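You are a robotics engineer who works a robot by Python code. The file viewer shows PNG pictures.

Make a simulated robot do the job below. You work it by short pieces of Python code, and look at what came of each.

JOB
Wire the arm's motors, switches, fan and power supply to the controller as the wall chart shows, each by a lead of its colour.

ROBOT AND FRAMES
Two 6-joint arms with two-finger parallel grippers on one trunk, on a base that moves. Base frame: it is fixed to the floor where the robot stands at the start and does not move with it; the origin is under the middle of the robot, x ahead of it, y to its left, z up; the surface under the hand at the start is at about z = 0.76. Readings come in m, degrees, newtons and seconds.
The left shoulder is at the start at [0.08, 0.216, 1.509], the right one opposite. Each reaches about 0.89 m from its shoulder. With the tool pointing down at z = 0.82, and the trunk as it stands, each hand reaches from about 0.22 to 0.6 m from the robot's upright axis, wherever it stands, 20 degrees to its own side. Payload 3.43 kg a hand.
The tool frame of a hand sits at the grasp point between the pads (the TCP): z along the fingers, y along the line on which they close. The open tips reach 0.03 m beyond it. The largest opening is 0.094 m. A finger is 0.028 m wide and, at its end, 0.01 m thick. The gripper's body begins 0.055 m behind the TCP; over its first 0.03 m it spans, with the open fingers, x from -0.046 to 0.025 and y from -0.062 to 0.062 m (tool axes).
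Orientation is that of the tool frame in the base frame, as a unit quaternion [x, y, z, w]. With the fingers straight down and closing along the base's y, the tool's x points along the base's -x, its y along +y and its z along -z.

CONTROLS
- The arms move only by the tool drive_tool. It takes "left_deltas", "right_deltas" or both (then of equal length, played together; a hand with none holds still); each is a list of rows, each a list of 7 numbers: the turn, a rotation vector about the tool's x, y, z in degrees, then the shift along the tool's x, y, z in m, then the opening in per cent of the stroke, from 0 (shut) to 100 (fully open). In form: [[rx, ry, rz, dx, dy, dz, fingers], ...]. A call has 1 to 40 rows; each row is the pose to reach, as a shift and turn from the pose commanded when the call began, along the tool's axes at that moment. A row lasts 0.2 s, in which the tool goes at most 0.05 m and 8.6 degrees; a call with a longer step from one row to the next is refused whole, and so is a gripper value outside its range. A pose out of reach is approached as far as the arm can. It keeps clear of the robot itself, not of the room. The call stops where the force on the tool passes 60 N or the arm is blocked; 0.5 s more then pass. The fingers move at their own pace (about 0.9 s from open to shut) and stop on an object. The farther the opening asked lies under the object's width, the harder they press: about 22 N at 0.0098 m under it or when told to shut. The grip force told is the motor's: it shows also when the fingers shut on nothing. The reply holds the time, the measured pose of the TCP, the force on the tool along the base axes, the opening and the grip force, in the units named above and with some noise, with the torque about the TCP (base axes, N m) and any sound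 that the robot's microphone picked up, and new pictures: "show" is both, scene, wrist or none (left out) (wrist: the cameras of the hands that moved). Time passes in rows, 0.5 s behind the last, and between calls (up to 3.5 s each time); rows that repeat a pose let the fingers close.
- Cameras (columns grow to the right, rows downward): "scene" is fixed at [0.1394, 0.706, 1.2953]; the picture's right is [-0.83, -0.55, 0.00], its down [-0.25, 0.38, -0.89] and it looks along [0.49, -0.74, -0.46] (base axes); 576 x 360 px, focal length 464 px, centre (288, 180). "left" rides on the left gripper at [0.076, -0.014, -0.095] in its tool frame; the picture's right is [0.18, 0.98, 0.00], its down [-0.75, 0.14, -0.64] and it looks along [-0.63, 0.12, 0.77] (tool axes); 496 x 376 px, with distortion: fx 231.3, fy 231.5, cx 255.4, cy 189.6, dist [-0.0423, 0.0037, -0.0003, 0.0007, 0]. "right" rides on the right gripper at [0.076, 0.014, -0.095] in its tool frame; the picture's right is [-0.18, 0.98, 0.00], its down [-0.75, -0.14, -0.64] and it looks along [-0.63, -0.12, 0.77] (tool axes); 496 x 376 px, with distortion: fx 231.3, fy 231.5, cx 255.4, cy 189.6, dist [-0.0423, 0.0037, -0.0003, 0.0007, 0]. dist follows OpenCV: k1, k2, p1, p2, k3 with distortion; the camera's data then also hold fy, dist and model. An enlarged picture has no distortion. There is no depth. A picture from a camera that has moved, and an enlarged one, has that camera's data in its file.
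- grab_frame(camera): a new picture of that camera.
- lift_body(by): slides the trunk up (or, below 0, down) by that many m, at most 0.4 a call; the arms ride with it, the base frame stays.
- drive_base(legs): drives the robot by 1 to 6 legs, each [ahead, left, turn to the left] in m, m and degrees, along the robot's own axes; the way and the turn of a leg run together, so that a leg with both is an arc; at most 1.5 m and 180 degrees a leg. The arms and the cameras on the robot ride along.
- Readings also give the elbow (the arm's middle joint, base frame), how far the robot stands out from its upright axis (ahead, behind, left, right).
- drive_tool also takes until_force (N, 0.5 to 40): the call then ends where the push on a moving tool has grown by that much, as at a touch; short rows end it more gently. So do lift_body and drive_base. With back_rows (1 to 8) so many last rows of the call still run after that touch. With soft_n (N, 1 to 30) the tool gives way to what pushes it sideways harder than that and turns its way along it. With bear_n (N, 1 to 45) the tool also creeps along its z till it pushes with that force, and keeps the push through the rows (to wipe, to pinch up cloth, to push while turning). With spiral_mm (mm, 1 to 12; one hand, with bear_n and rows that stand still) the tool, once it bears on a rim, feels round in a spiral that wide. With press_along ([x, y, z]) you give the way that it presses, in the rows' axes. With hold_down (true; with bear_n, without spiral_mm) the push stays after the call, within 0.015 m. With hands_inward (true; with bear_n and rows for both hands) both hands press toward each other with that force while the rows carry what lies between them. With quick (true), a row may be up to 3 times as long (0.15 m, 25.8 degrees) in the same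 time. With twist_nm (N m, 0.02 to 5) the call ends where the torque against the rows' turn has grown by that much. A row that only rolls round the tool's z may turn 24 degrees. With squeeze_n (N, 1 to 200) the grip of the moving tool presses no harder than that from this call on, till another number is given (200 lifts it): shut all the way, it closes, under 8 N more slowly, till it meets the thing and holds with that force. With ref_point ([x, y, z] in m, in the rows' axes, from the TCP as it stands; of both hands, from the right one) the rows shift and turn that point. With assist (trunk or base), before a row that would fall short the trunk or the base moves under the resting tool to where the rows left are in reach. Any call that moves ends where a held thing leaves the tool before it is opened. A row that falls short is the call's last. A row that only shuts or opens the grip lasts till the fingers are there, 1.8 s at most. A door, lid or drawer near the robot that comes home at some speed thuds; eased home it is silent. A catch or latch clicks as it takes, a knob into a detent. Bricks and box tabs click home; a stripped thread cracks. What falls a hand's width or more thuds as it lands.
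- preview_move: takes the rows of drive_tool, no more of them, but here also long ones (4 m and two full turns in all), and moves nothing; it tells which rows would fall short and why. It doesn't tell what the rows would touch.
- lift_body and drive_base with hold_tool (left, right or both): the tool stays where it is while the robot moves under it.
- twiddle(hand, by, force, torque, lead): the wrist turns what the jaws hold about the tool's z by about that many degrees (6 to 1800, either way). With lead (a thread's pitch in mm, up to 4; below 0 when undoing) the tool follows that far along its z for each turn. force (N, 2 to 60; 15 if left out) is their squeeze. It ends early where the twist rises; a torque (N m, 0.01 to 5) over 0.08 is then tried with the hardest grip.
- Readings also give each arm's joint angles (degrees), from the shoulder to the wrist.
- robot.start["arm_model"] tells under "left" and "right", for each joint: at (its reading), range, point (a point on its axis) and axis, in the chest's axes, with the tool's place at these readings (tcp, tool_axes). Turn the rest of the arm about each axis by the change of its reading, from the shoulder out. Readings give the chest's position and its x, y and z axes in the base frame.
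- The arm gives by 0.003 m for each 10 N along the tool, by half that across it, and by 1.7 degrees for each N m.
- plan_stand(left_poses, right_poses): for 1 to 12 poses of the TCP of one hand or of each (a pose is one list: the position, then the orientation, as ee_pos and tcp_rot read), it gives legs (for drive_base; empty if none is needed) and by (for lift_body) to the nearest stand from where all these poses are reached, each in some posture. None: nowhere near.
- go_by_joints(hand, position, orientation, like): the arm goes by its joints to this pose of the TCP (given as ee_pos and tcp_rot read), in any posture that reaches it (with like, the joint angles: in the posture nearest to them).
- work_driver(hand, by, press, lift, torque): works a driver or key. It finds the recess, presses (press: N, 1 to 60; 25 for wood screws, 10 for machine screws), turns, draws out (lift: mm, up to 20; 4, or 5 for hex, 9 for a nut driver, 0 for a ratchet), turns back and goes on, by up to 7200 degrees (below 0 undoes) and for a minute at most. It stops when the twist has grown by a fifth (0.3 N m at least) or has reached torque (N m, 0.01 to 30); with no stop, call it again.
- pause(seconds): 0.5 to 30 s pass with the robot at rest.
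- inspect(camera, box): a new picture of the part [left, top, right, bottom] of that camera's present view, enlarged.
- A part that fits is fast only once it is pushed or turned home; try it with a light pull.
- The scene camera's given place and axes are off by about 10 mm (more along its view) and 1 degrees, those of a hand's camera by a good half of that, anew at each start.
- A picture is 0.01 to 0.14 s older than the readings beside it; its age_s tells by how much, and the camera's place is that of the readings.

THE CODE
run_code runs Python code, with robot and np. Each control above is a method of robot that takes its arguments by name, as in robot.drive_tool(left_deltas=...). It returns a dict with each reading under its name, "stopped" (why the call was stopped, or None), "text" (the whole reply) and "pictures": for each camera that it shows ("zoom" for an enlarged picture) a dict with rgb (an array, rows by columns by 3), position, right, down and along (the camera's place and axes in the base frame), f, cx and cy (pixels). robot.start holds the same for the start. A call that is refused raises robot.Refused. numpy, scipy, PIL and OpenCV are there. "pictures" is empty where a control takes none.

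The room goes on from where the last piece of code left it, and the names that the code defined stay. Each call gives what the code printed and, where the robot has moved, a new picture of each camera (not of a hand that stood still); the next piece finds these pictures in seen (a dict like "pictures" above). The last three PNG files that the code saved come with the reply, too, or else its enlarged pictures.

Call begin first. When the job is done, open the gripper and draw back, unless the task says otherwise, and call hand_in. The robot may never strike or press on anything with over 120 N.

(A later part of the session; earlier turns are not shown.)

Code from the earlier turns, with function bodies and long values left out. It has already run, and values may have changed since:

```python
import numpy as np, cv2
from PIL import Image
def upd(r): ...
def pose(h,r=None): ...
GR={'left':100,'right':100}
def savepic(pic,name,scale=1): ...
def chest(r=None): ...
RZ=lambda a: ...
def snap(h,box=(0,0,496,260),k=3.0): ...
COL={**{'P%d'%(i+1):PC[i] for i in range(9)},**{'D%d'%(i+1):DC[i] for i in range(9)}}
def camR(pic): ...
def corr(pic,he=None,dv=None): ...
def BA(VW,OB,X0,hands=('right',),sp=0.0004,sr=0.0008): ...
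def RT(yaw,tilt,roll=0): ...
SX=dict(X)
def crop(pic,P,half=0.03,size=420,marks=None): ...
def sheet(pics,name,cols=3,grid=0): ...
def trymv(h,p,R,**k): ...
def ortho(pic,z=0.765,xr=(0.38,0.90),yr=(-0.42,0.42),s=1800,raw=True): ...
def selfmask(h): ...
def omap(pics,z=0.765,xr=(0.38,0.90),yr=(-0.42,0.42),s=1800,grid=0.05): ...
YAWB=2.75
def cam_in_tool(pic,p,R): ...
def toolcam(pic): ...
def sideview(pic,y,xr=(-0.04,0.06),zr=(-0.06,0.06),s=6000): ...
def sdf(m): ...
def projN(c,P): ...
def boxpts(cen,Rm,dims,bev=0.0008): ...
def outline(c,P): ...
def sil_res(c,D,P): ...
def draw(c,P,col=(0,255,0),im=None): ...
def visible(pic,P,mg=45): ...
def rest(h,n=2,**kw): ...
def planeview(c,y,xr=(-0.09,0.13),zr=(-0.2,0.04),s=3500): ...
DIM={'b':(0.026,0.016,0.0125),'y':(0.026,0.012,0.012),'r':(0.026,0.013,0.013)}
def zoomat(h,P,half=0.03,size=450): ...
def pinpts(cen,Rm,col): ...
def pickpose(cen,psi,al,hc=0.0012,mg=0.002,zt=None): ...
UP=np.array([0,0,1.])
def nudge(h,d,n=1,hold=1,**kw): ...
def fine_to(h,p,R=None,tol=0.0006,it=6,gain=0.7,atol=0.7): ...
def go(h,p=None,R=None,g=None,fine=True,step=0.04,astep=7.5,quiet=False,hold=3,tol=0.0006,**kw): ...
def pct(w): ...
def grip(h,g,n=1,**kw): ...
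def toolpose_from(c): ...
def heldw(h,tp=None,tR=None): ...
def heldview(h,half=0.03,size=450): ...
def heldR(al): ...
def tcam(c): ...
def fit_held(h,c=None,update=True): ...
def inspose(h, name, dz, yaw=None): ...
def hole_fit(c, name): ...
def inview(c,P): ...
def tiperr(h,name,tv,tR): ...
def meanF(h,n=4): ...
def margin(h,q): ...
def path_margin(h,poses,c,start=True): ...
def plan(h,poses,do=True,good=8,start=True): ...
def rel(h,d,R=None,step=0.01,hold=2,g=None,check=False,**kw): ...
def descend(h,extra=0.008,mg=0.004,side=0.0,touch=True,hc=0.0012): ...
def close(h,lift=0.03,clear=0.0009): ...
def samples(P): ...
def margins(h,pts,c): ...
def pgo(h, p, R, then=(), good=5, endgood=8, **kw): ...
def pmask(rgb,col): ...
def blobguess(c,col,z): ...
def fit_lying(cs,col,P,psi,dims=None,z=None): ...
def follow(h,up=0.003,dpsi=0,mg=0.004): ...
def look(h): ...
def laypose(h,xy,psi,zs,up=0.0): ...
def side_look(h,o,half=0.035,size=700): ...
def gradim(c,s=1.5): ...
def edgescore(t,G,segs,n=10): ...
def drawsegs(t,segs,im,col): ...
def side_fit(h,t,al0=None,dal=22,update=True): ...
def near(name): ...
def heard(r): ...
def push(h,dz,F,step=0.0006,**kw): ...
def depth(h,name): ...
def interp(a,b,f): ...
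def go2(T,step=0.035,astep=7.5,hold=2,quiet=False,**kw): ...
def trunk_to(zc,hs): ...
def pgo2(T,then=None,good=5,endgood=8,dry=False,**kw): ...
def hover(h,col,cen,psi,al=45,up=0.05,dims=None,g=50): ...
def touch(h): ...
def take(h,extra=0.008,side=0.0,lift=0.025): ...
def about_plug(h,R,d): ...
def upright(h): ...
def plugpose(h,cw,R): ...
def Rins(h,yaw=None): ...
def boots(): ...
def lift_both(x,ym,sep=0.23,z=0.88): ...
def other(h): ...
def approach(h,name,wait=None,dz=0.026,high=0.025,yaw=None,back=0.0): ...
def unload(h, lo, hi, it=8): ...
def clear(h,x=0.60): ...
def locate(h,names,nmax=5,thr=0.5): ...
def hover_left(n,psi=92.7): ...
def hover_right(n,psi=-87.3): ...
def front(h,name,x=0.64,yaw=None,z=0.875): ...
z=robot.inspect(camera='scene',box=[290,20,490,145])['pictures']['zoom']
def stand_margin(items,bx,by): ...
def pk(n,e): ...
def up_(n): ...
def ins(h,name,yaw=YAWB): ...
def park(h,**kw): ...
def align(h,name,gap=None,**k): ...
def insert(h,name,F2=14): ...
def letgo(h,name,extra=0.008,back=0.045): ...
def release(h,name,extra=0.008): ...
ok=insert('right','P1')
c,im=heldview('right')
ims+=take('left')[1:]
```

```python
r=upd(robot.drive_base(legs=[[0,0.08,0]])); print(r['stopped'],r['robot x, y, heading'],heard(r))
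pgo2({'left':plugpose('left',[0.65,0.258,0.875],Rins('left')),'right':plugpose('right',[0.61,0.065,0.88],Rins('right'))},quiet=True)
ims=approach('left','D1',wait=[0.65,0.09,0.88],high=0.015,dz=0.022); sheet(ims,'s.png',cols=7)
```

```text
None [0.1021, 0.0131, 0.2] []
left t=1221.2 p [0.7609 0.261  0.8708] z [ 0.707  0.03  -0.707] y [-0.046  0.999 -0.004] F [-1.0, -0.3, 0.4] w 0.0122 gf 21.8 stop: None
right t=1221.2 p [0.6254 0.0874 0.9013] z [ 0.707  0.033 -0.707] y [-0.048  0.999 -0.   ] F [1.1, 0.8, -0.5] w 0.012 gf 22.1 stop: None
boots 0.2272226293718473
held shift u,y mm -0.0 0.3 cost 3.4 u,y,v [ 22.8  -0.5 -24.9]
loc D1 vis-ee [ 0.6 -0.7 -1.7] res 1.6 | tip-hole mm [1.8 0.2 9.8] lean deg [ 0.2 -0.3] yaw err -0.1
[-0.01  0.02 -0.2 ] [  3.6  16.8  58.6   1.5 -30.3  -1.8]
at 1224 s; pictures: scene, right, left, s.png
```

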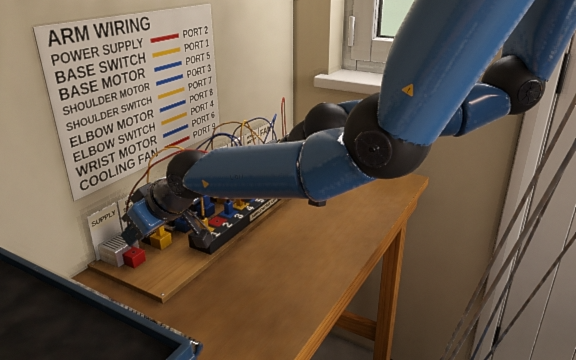

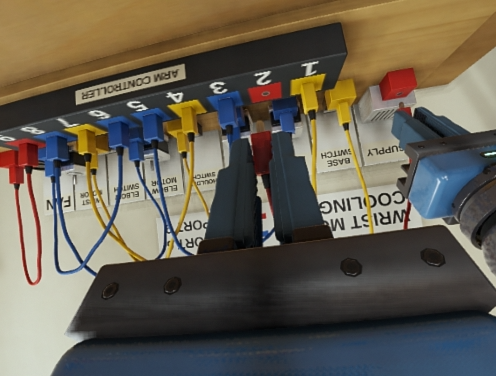

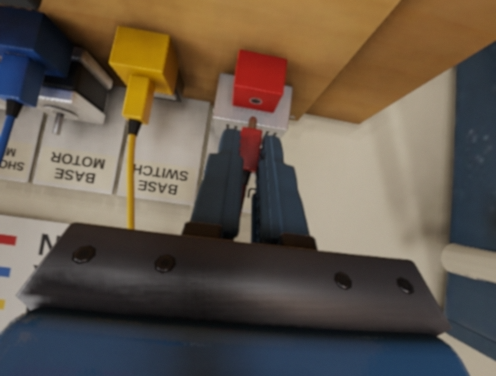

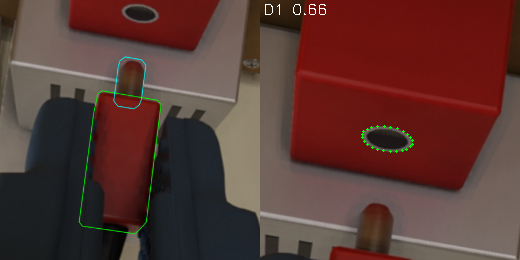

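```python
ok=insert('left','D1'); c,im=heldview('left'); sheet([im],'t.png')
if ok:
    release('left','D1')
    r=pgo2({'left':([0.61,0.27,0.90],pose('left')[1])},step=0.02,until_force=5,hold=0,quiet=True); assert not r['stopped']
    c=chest()[0]; go2({'left':([0.53,0.32,c[2]-0.35],RT(0,42))},hold=0,quiet=True); front('right','P2',x=0.66)
    ims=approach('right','P2',high=0.015,dz=0.022); sheet(ims,'s.png',cols=7)
```

```text
loc D1 vis-ee [ 0.6 -0.7 -1.7] res 1.6 | tip-hole mm [1.8 0.2 9.8] lean deg [ 0.1 -0.3] yaw err -0.1
loc D1 vis-ee [ 0.6 -0.3 -1.2] res 1.0 | tip-hole mm [1.2 0.4 3.5] lean deg [ 0.2 -0.3] yaw err -0.0
loc D1 vis-ee [ 0.7 -0.4 -0.5] res 0.3 | tip-hole mm [-1.2 -0.8  4.6] lean deg [ 0.2 -0.2] yaw err -0.1
loc D1 vis-ee [ 0.9 -0.8 -0.7] res 0.7 | tip-hole mm [ 0.3 -0.   3. ] lean deg [ 0.1 -0.3] yaw err -0.2
push moved [ 1.   0.1 -6.6] F [2.3, 0.2, 1.3] w 0.0122 | force stop [] []
loc  vis-ee [ 0.5  0.3 -0.1] res 0.0 | tip-hole mm [ 1.   1.2 -2.9] lean deg [ 0.3 -0.3] yaw err -0.1
push moved [-1.2 -0.9 -6.3] F [-2.5, -2.2, 13.4] w 0.0122 | None ['heard: snap'] []
loc  vis-ee [ 1.1  0.  -0.5] res 0.0 | tip-hole mm [ 1.2 -0.  -9.2] lean deg [ 1.2 -0.3] yaw err -0.2
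snap True depth 9.2 of 9.5 F [-2.94 -1.89 12.96]
  F [-0.21 -0.9  -1.48] z 0.8321 steps 4
loc  vis-ee [0.3 0.2 0.1] res 0.0 | tip-hole mm [ 0.4  0.6 -9.4] lean deg [-0.  -0.3] yaw err -0.2
  F [-0.2  -0.69 -1.49] z 0.8321 steps 0
[]
left t=1247.2 p [0.7294 0.2591 0.8737] z [ 0.702  0.029 -0.711] y [-0.044  0.999 -0.003] F [0.0, -1.5, -0.4] w 0.0211 gf 0.0 stop: None
trunk 1.4009 None
right t=1260.2 p [0.6954 0.0972 0.8738] z [ 0.703  0.038 -0.711] y [-0.051  0.999  0.003] F [-0.6, 0.4, -0.1] w 0.012 gf 22.1 stop: None
held shift u,y mm 0.3 0.1 cost 5.4 u,y,v [ 22.1   0.3 -25.4]
loc P2 vis-ee [-0.5  2.  -0.8] res 1.3 | tip-hole mm [ 2.3  2.3 10.6] lean deg [0.  0.3] yaw err 0.1
[-0.17 -0.11 -0.53] [-38.3  21.1  62.4 -32.2 -49.2  49.2]
at 1263 s; pictures: scene, right, left, t.png, s.png
```

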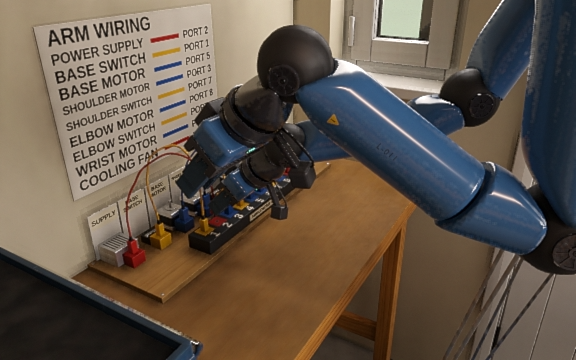

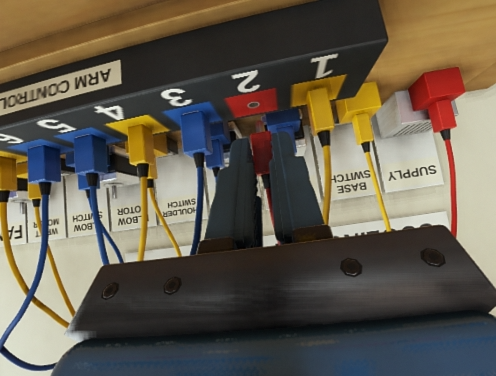

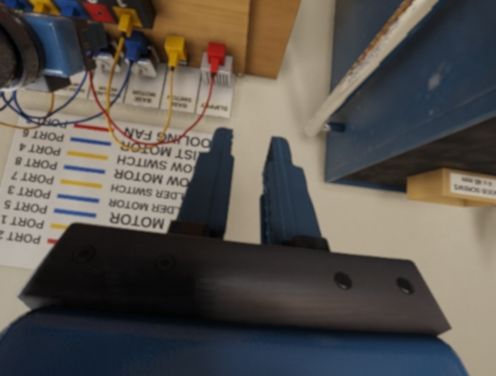

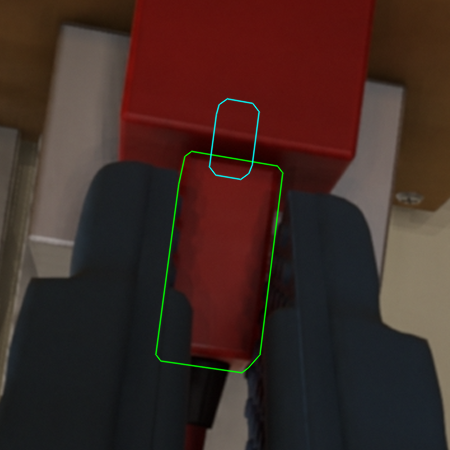

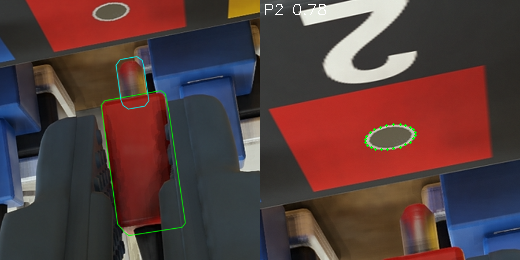

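```python
ok=insert('right','P2'); c,im=heldview('right'); sheet([im],'t.png')
if ok:
    release('right','P2'); clear('right')
```

```text
loc P2 vis-ee [-0.5  2.  -0.8] res 1.3 | tip-hole mm [ 2.1  2.2 10.4] lean deg [0.  0.3] yaw err 0.1
loc P2 vis-ee [ 0.3  1.5 -1.9] res 0.8 | tip-hole mm [0.7 0.8 3.8] lean deg [-0.1  0.3] yaw err 0.2
loc P2 vis-ee [-0.5  1.9 -0.1] res 1.2 | tip-hole mm [-0.8 -0.5  5.1] lean deg [-0.   0.4] yaw err 0.2
loc P2 vis-ee [ 0.4  0.6 -0.4] res 0.4 | tip-hole mm [1.3 0.1 3.4] lean deg [-0.1  0.3] yaw err 0.1
push moved [-1.3 -0.3 -3.4] F [-2.5, -0.4, -0.1] w 0.012 | force stop [] []
loc  vis-ee [0.3 0.2 0.3] res 0.0 | tip-hole mm [-0.3 -0.5  0.6] lean deg [-0.2  0.3] yaw err 0.1
NOT IN -0.0003119948307990228
at 1268 s; pictures: scene, right, t.png
```

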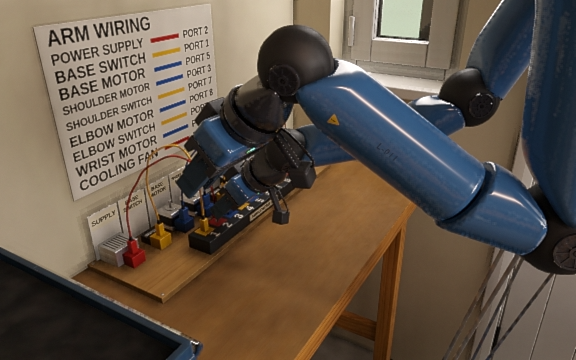

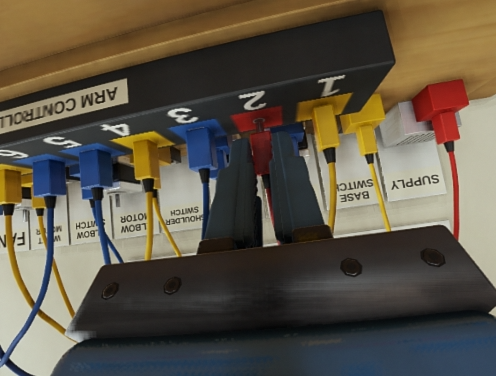

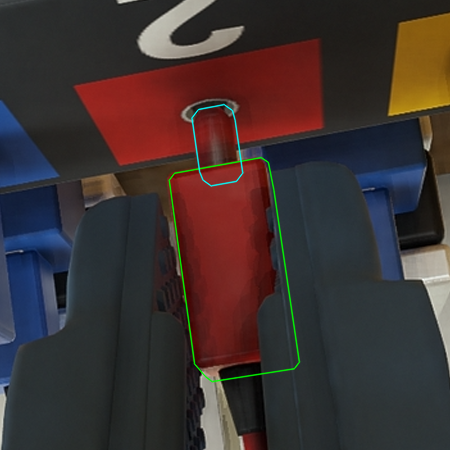

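```python
F=meanF('right'); print(F)
nudge('right',[-0.0008,0,0],hold=2); print(meanF('right'))
z0=pose('right')[0][2]
r=push('right',0.010,6); print(meanF('right'),z0-pose('right')[0][2]); c,im=heldview('right'); sheet([im],'t.png')
```

```text
[-1.67 -0.73  0.08]
[-0.76 -0.83  0.4 ]
push moved [-0.2 -0.7 -4.2] F [1.4, -0.4, 0.7] w 0.012 | force stop [] []
[1.32 0.64 0.97] 0.0041999999999999815
at 1274 s; pictures: scene, right, t.png
```

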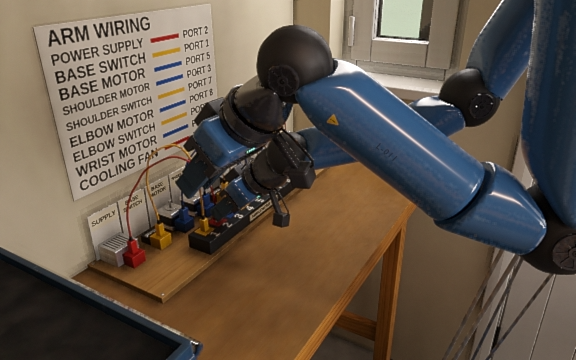

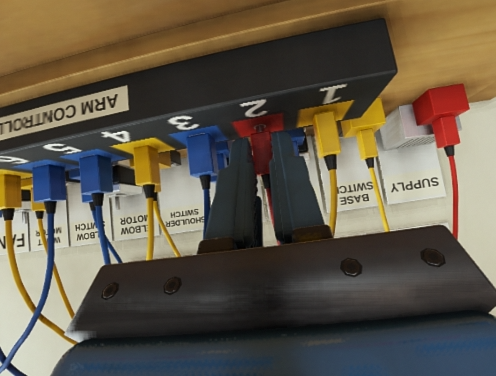

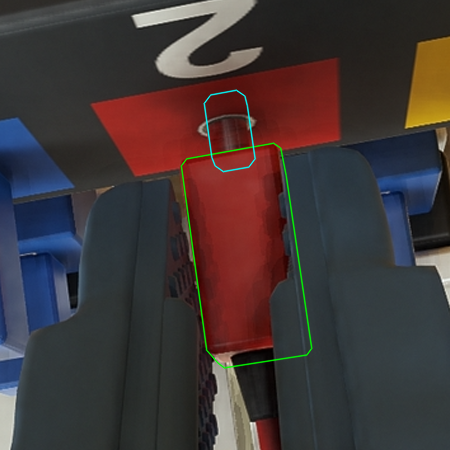

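```python
r=push('right',0.014,14); ok=bool(heard(r)); print(meanF('right')); c,im=heldview('right'); sheet([im],'t.png')
if ok:
    release('right','P2'); clear('right')
    GR['right']=100; GR['left']=100
    pgo2({'right':([0.60,0.10,0.94],RT(8,38))},quiet=True,until_force=5)
    pv=snap('right',box=(0,0,496,250),k=3); savepic(pv,'a.png')
    pgo2({'right':([0.60,-0.16,0.94],RT(0,38))},quiet=True,until_force=5)
    pw=snap('right',box=(0,0,496,250),k=3); savepic(pw,'b.png')
```

```text
push moved [ 0.2  0.3 -4.1] F [1.0, -2.0, 2.7] w 0.012 | force stop ['heard: snap'] []
[-0.03 -0.89  3.35]
  F [-0.42 -0.17 -1.76] z 0.8387 steps 2
loc  vis-ee [-0.1  1.3 -0.3] res 0.0 | tip-hole mm [-0.3 -0.2 -8.2] lean deg [0.  0.2] yaw err 0.1
  F [1.   0.98 0.14] z 0.8387 steps 2
[]
right t=1291.3 p [0.6628 0.0971 0.8783] z [ 0.699  0.035 -0.714] y [-0.051  0.999 -0.001] F [0.7, -0.7, 0.0] w 0.021 gf 0.1 stop: None
at 1308 s; pictures: scene, right, t.png, a.png, b.png
```

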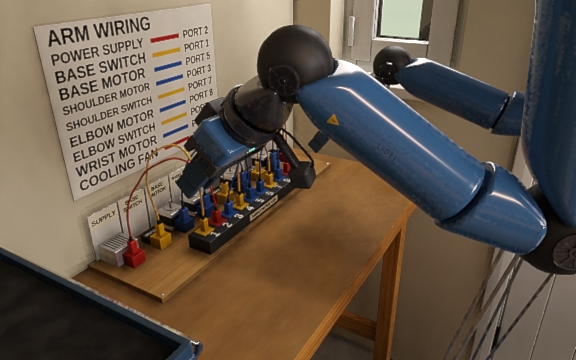

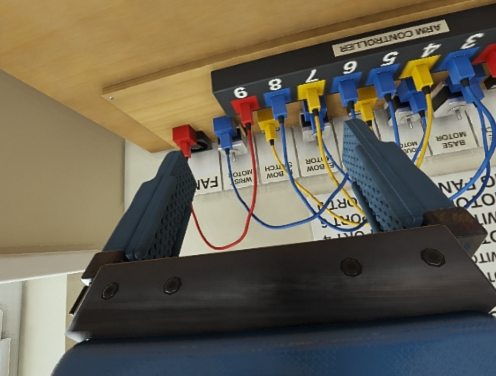

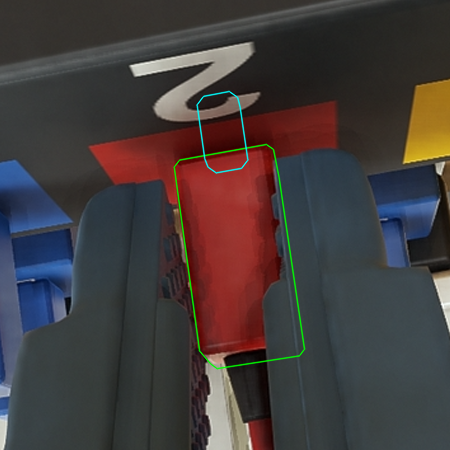

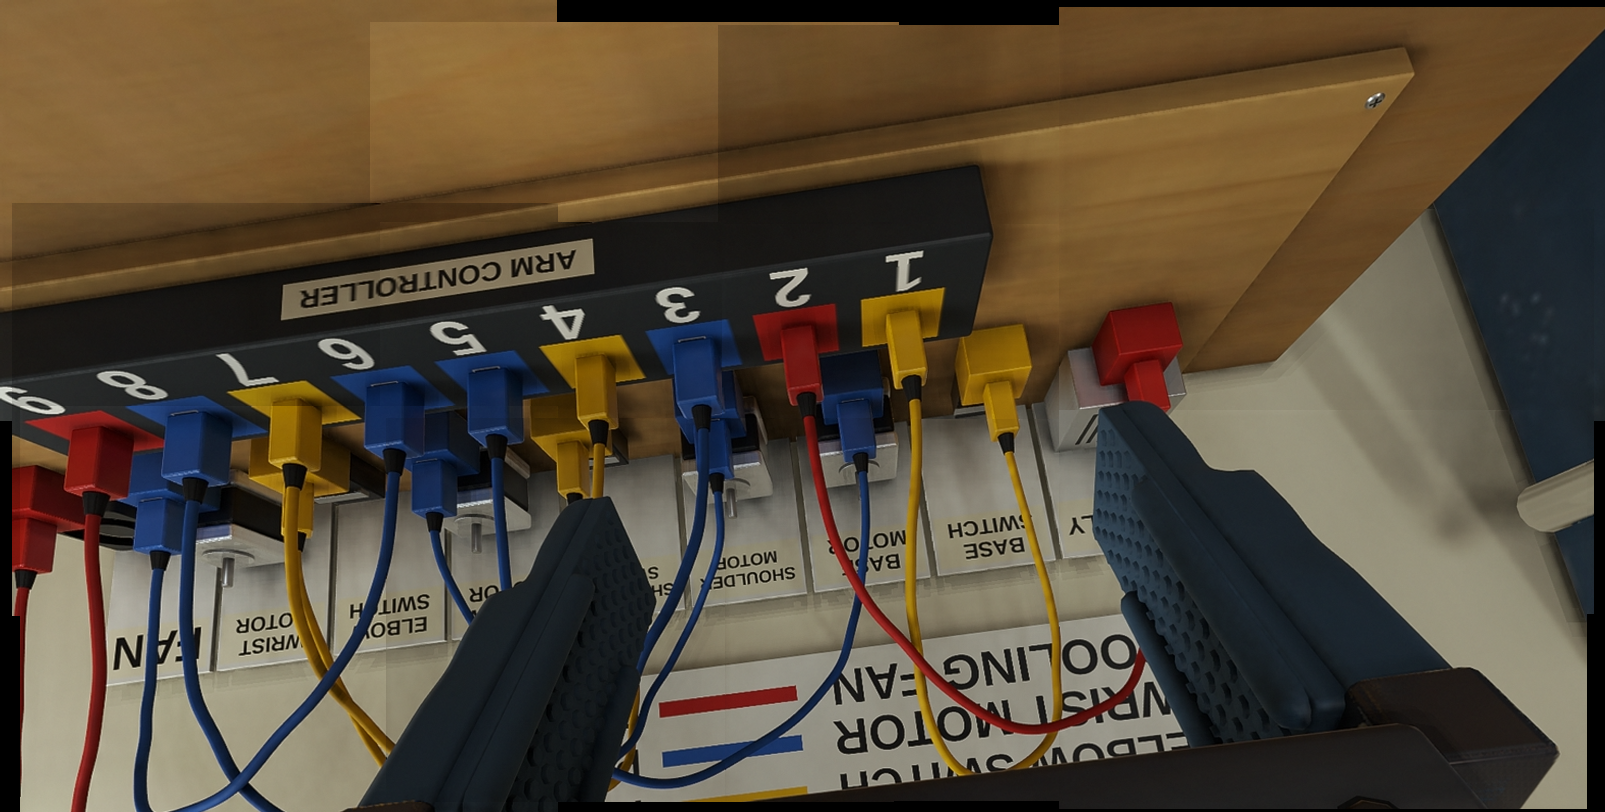

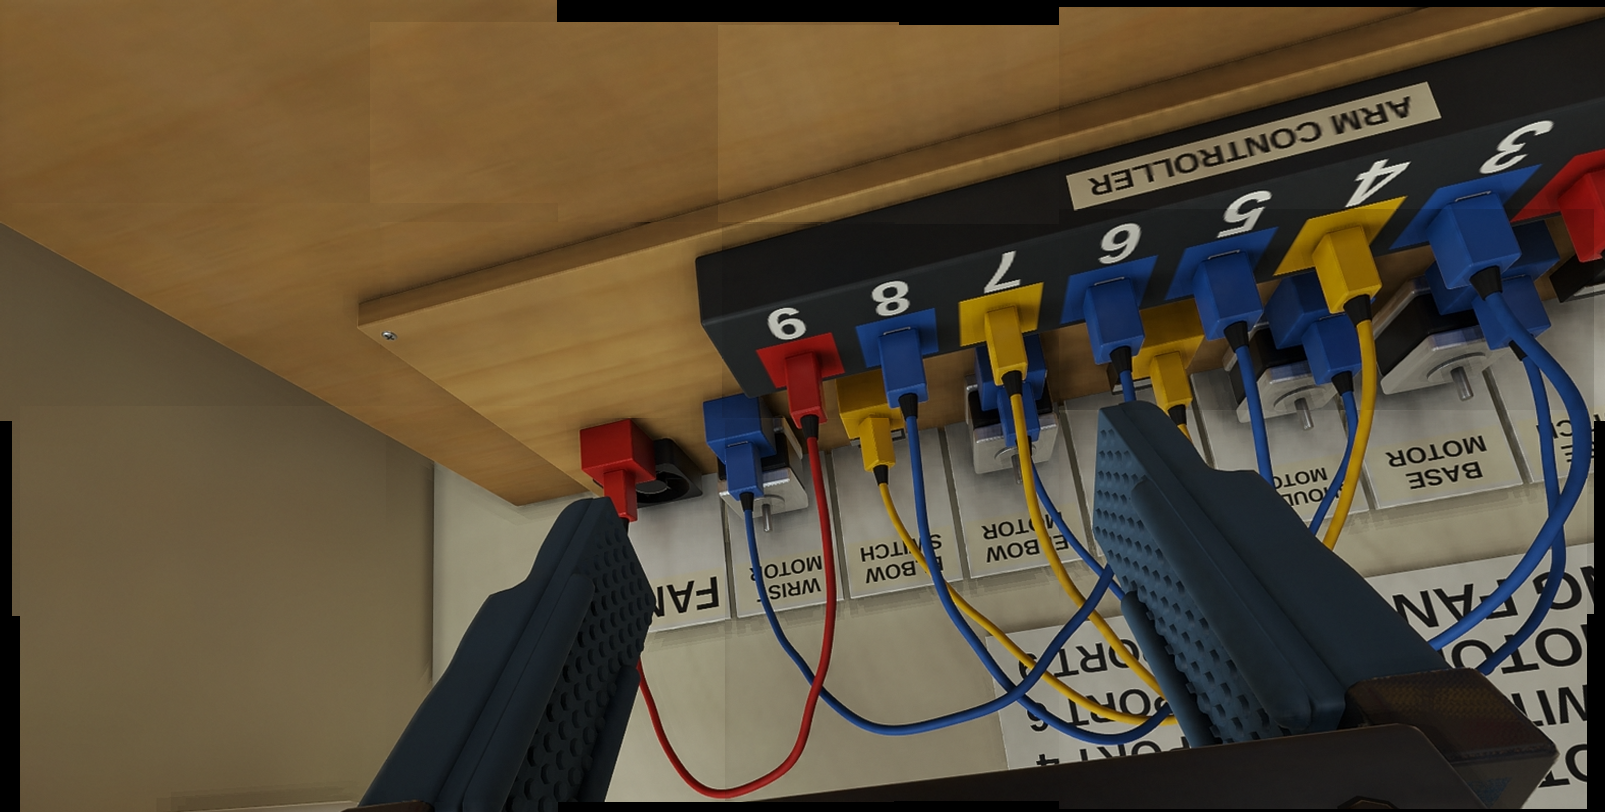

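```python
pgo2({'right':([0.58,-0.03,1.02],RT(0,25))},quiet=True,until_force=5)
pq=snap('right',box=(60,0,460,250),k=4)
ims=[]
for k in ['P%d'%i for i in range(1,10)]+['D%d'%i for i in range(1,10)]:
    yw=50 if k=='D7' else YAWB; Rp=RZ(yw).as_matrix()@np.array([[0,0,-1],[0,-1,0],[-1,0,0.]]); cw=SX[k]+0.013*UP
    src={'D1':pv,'D2':pv,'D3':pv,'P1':pv,'P2':pv,'P3':pv,'P4':pv,'P5':pv,'D6':pv,'D4':pw}.get(k,pw)
    c=crop(src,cw,0.026,210); im=draw(c,boxpts(cw,Rp,DIM[COL[k]])); cv2.putText(im,k,(3,14),0,0.5,(255,255,255),1); ims.append(im)
sheet(ims,'s.png',cols=9)
c=chest()[0]
go2({'left':([0.47,0.30,c[2]-0.35],RT(0,42)),'right':([0.47,-0.22,c[2]-0.35],RT(0,42))},quiet=True)
r=upd(robot.drive_base(legs=[[-0.10,0,0]])); print(r['stopped'],r['robot x, y, heading'],heard(r),r['left_gripper_width'],r['right_gripper_width'])
r=upd(robot.pause(seconds=3)); print(heard(r))
z=robot.inspect(camera='scene',box=[20,0,340,300])['pictures']['zoom']; savepic(z,'b.png',1.6)
pz=snap('right',box=(130,0,480,250),k=3); Image.fromarray(pz['rgb'][::-1,::-1]).save('a.png')
```

```text
Traceback (most recent call last):
  File "code107", line 11, in <module>
    go2({'left':([0.47,0.30,c[2]-0.35],RT(0,42)),'right':([0.47,-0.22,c[2]-0.35],RT(0,42))},quiet=True)
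    ~~~^^^^^^^^^^^^^^^^^^^^^^^^^^^^^^^^^^^^^^^^^^^^^^^^^^^^^^^^^^^^^^^^^^^^^^^^^^^^^^^^^^^^^^^^^^^^^^^^
  File "code58", line 11, in go2
    if 'every row is in reach' not in t or 'short' in t: raise RuntimeError('preview: '+t)
                                                         ^^^^^^^^^^^^^^^^^^^^^^^^^^^^^^^^^
RuntimeError: preview: left hand would fall short: row 6, 7, 8, 9 (row 6: joint 3 at its end (1 is at the shoulder); short by 0.008 m and 0.0 degrees; no clear posture reaches the last pose from here; it does with the base -0.071 m ahead and 0.071 to the left; it does with the tool turned by [-8.0, 11.0, -7.0] degrees about the base axes; with assist the robot looks for a place from which the rows are in reach)
right hand would fall short: row 6, 7, 8, 9 (row 6: joint 3 at its end (1 is at the shoulder); short by 0.011 m and 1.0 degrees; the last pose is in reach with the trunk moved by 0.05 m; with assist the robot looks for a place from which the rows are in reach)
at 1314 s; pictures: scene, right, s.png
```

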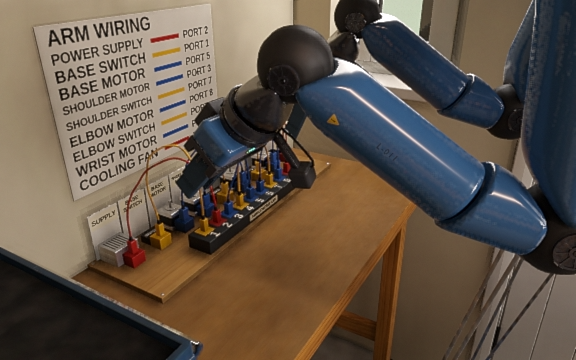

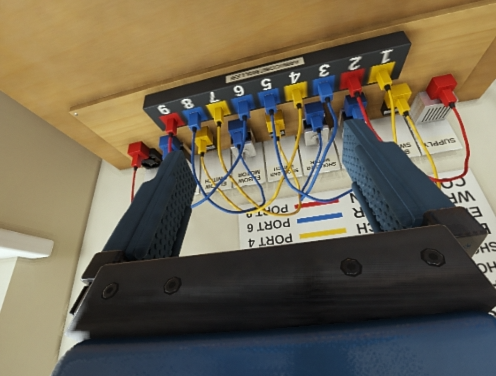

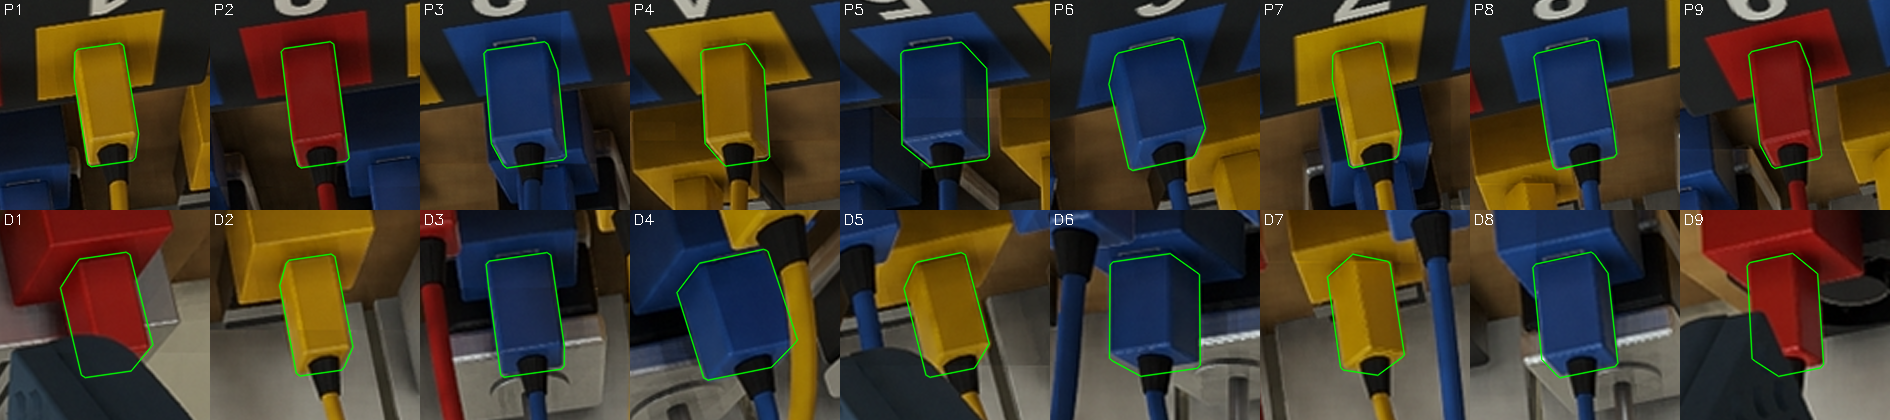

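```python
grip('left',100,n=3); grip('right',100,n=2)
go2({'right':([0.55,-0.08,1.05],RT(0,40))},quiet=True)
r=upd(robot.drive_base(legs=[[-0.12,0,0]])); print(r['stopped'],r['robot x, y, heading'],heard(r),r['left_gripper_width'],r['right_gripper_width'])
r=upd(robot.pause(seconds=3)); print(heard(r),r['left_ee_pos'],r['right_ee_pos'])
z=robot.inspect(camera='scene',box=[20,0,340,300])['pictures']['zoom']; savepic(z,'b.png',1.6)
pz=snap('right',box=(130,0,480,250),k=3); Image.fromarray(pz['rgb'][::-1,::-1]).save('a.png')
```

```text
None [-0.0149, 0.0121, 0.1] [] 0.0935 0.0939
[] [0.4095, 0.3212, 1.0467] [0.4304, -0.0801, 1.0499]
at 1323 s; pictures: scene, right, left, b.png, a.png
```

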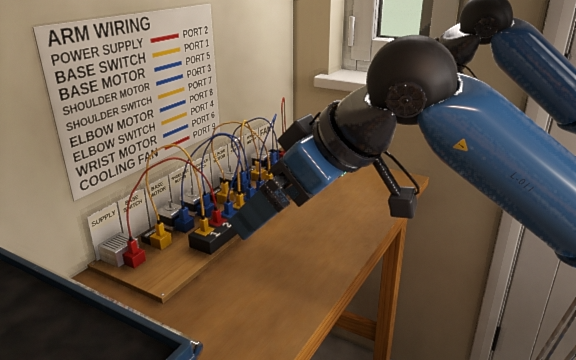

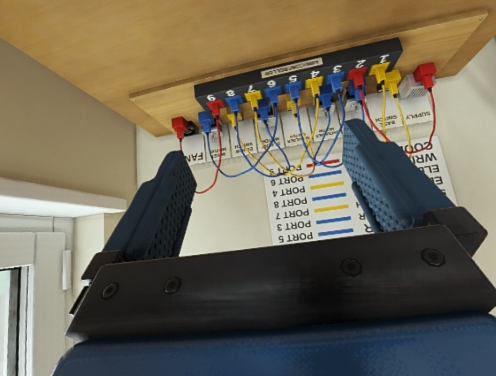

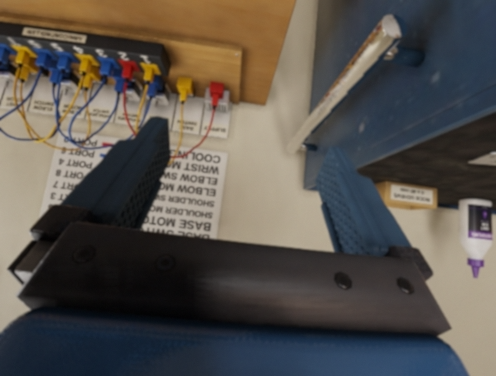

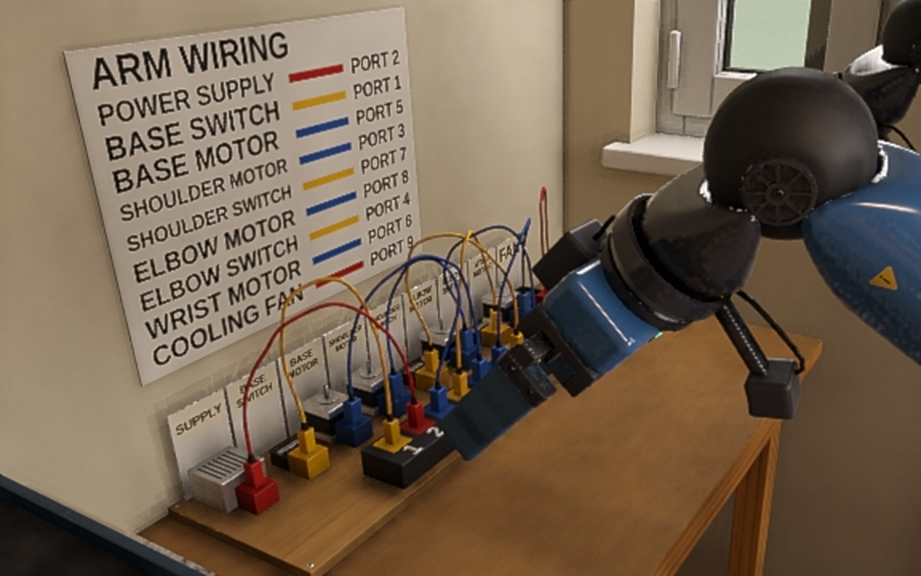

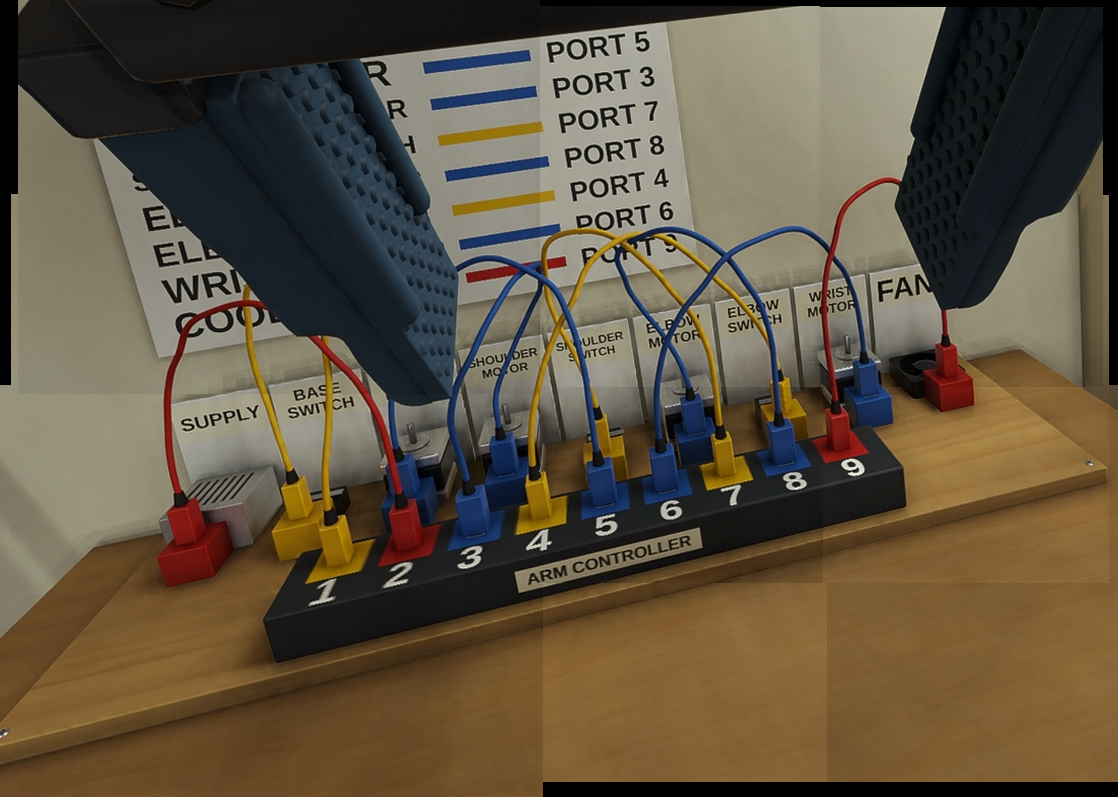

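Request:
hand_in()

```text
Handed in.
```

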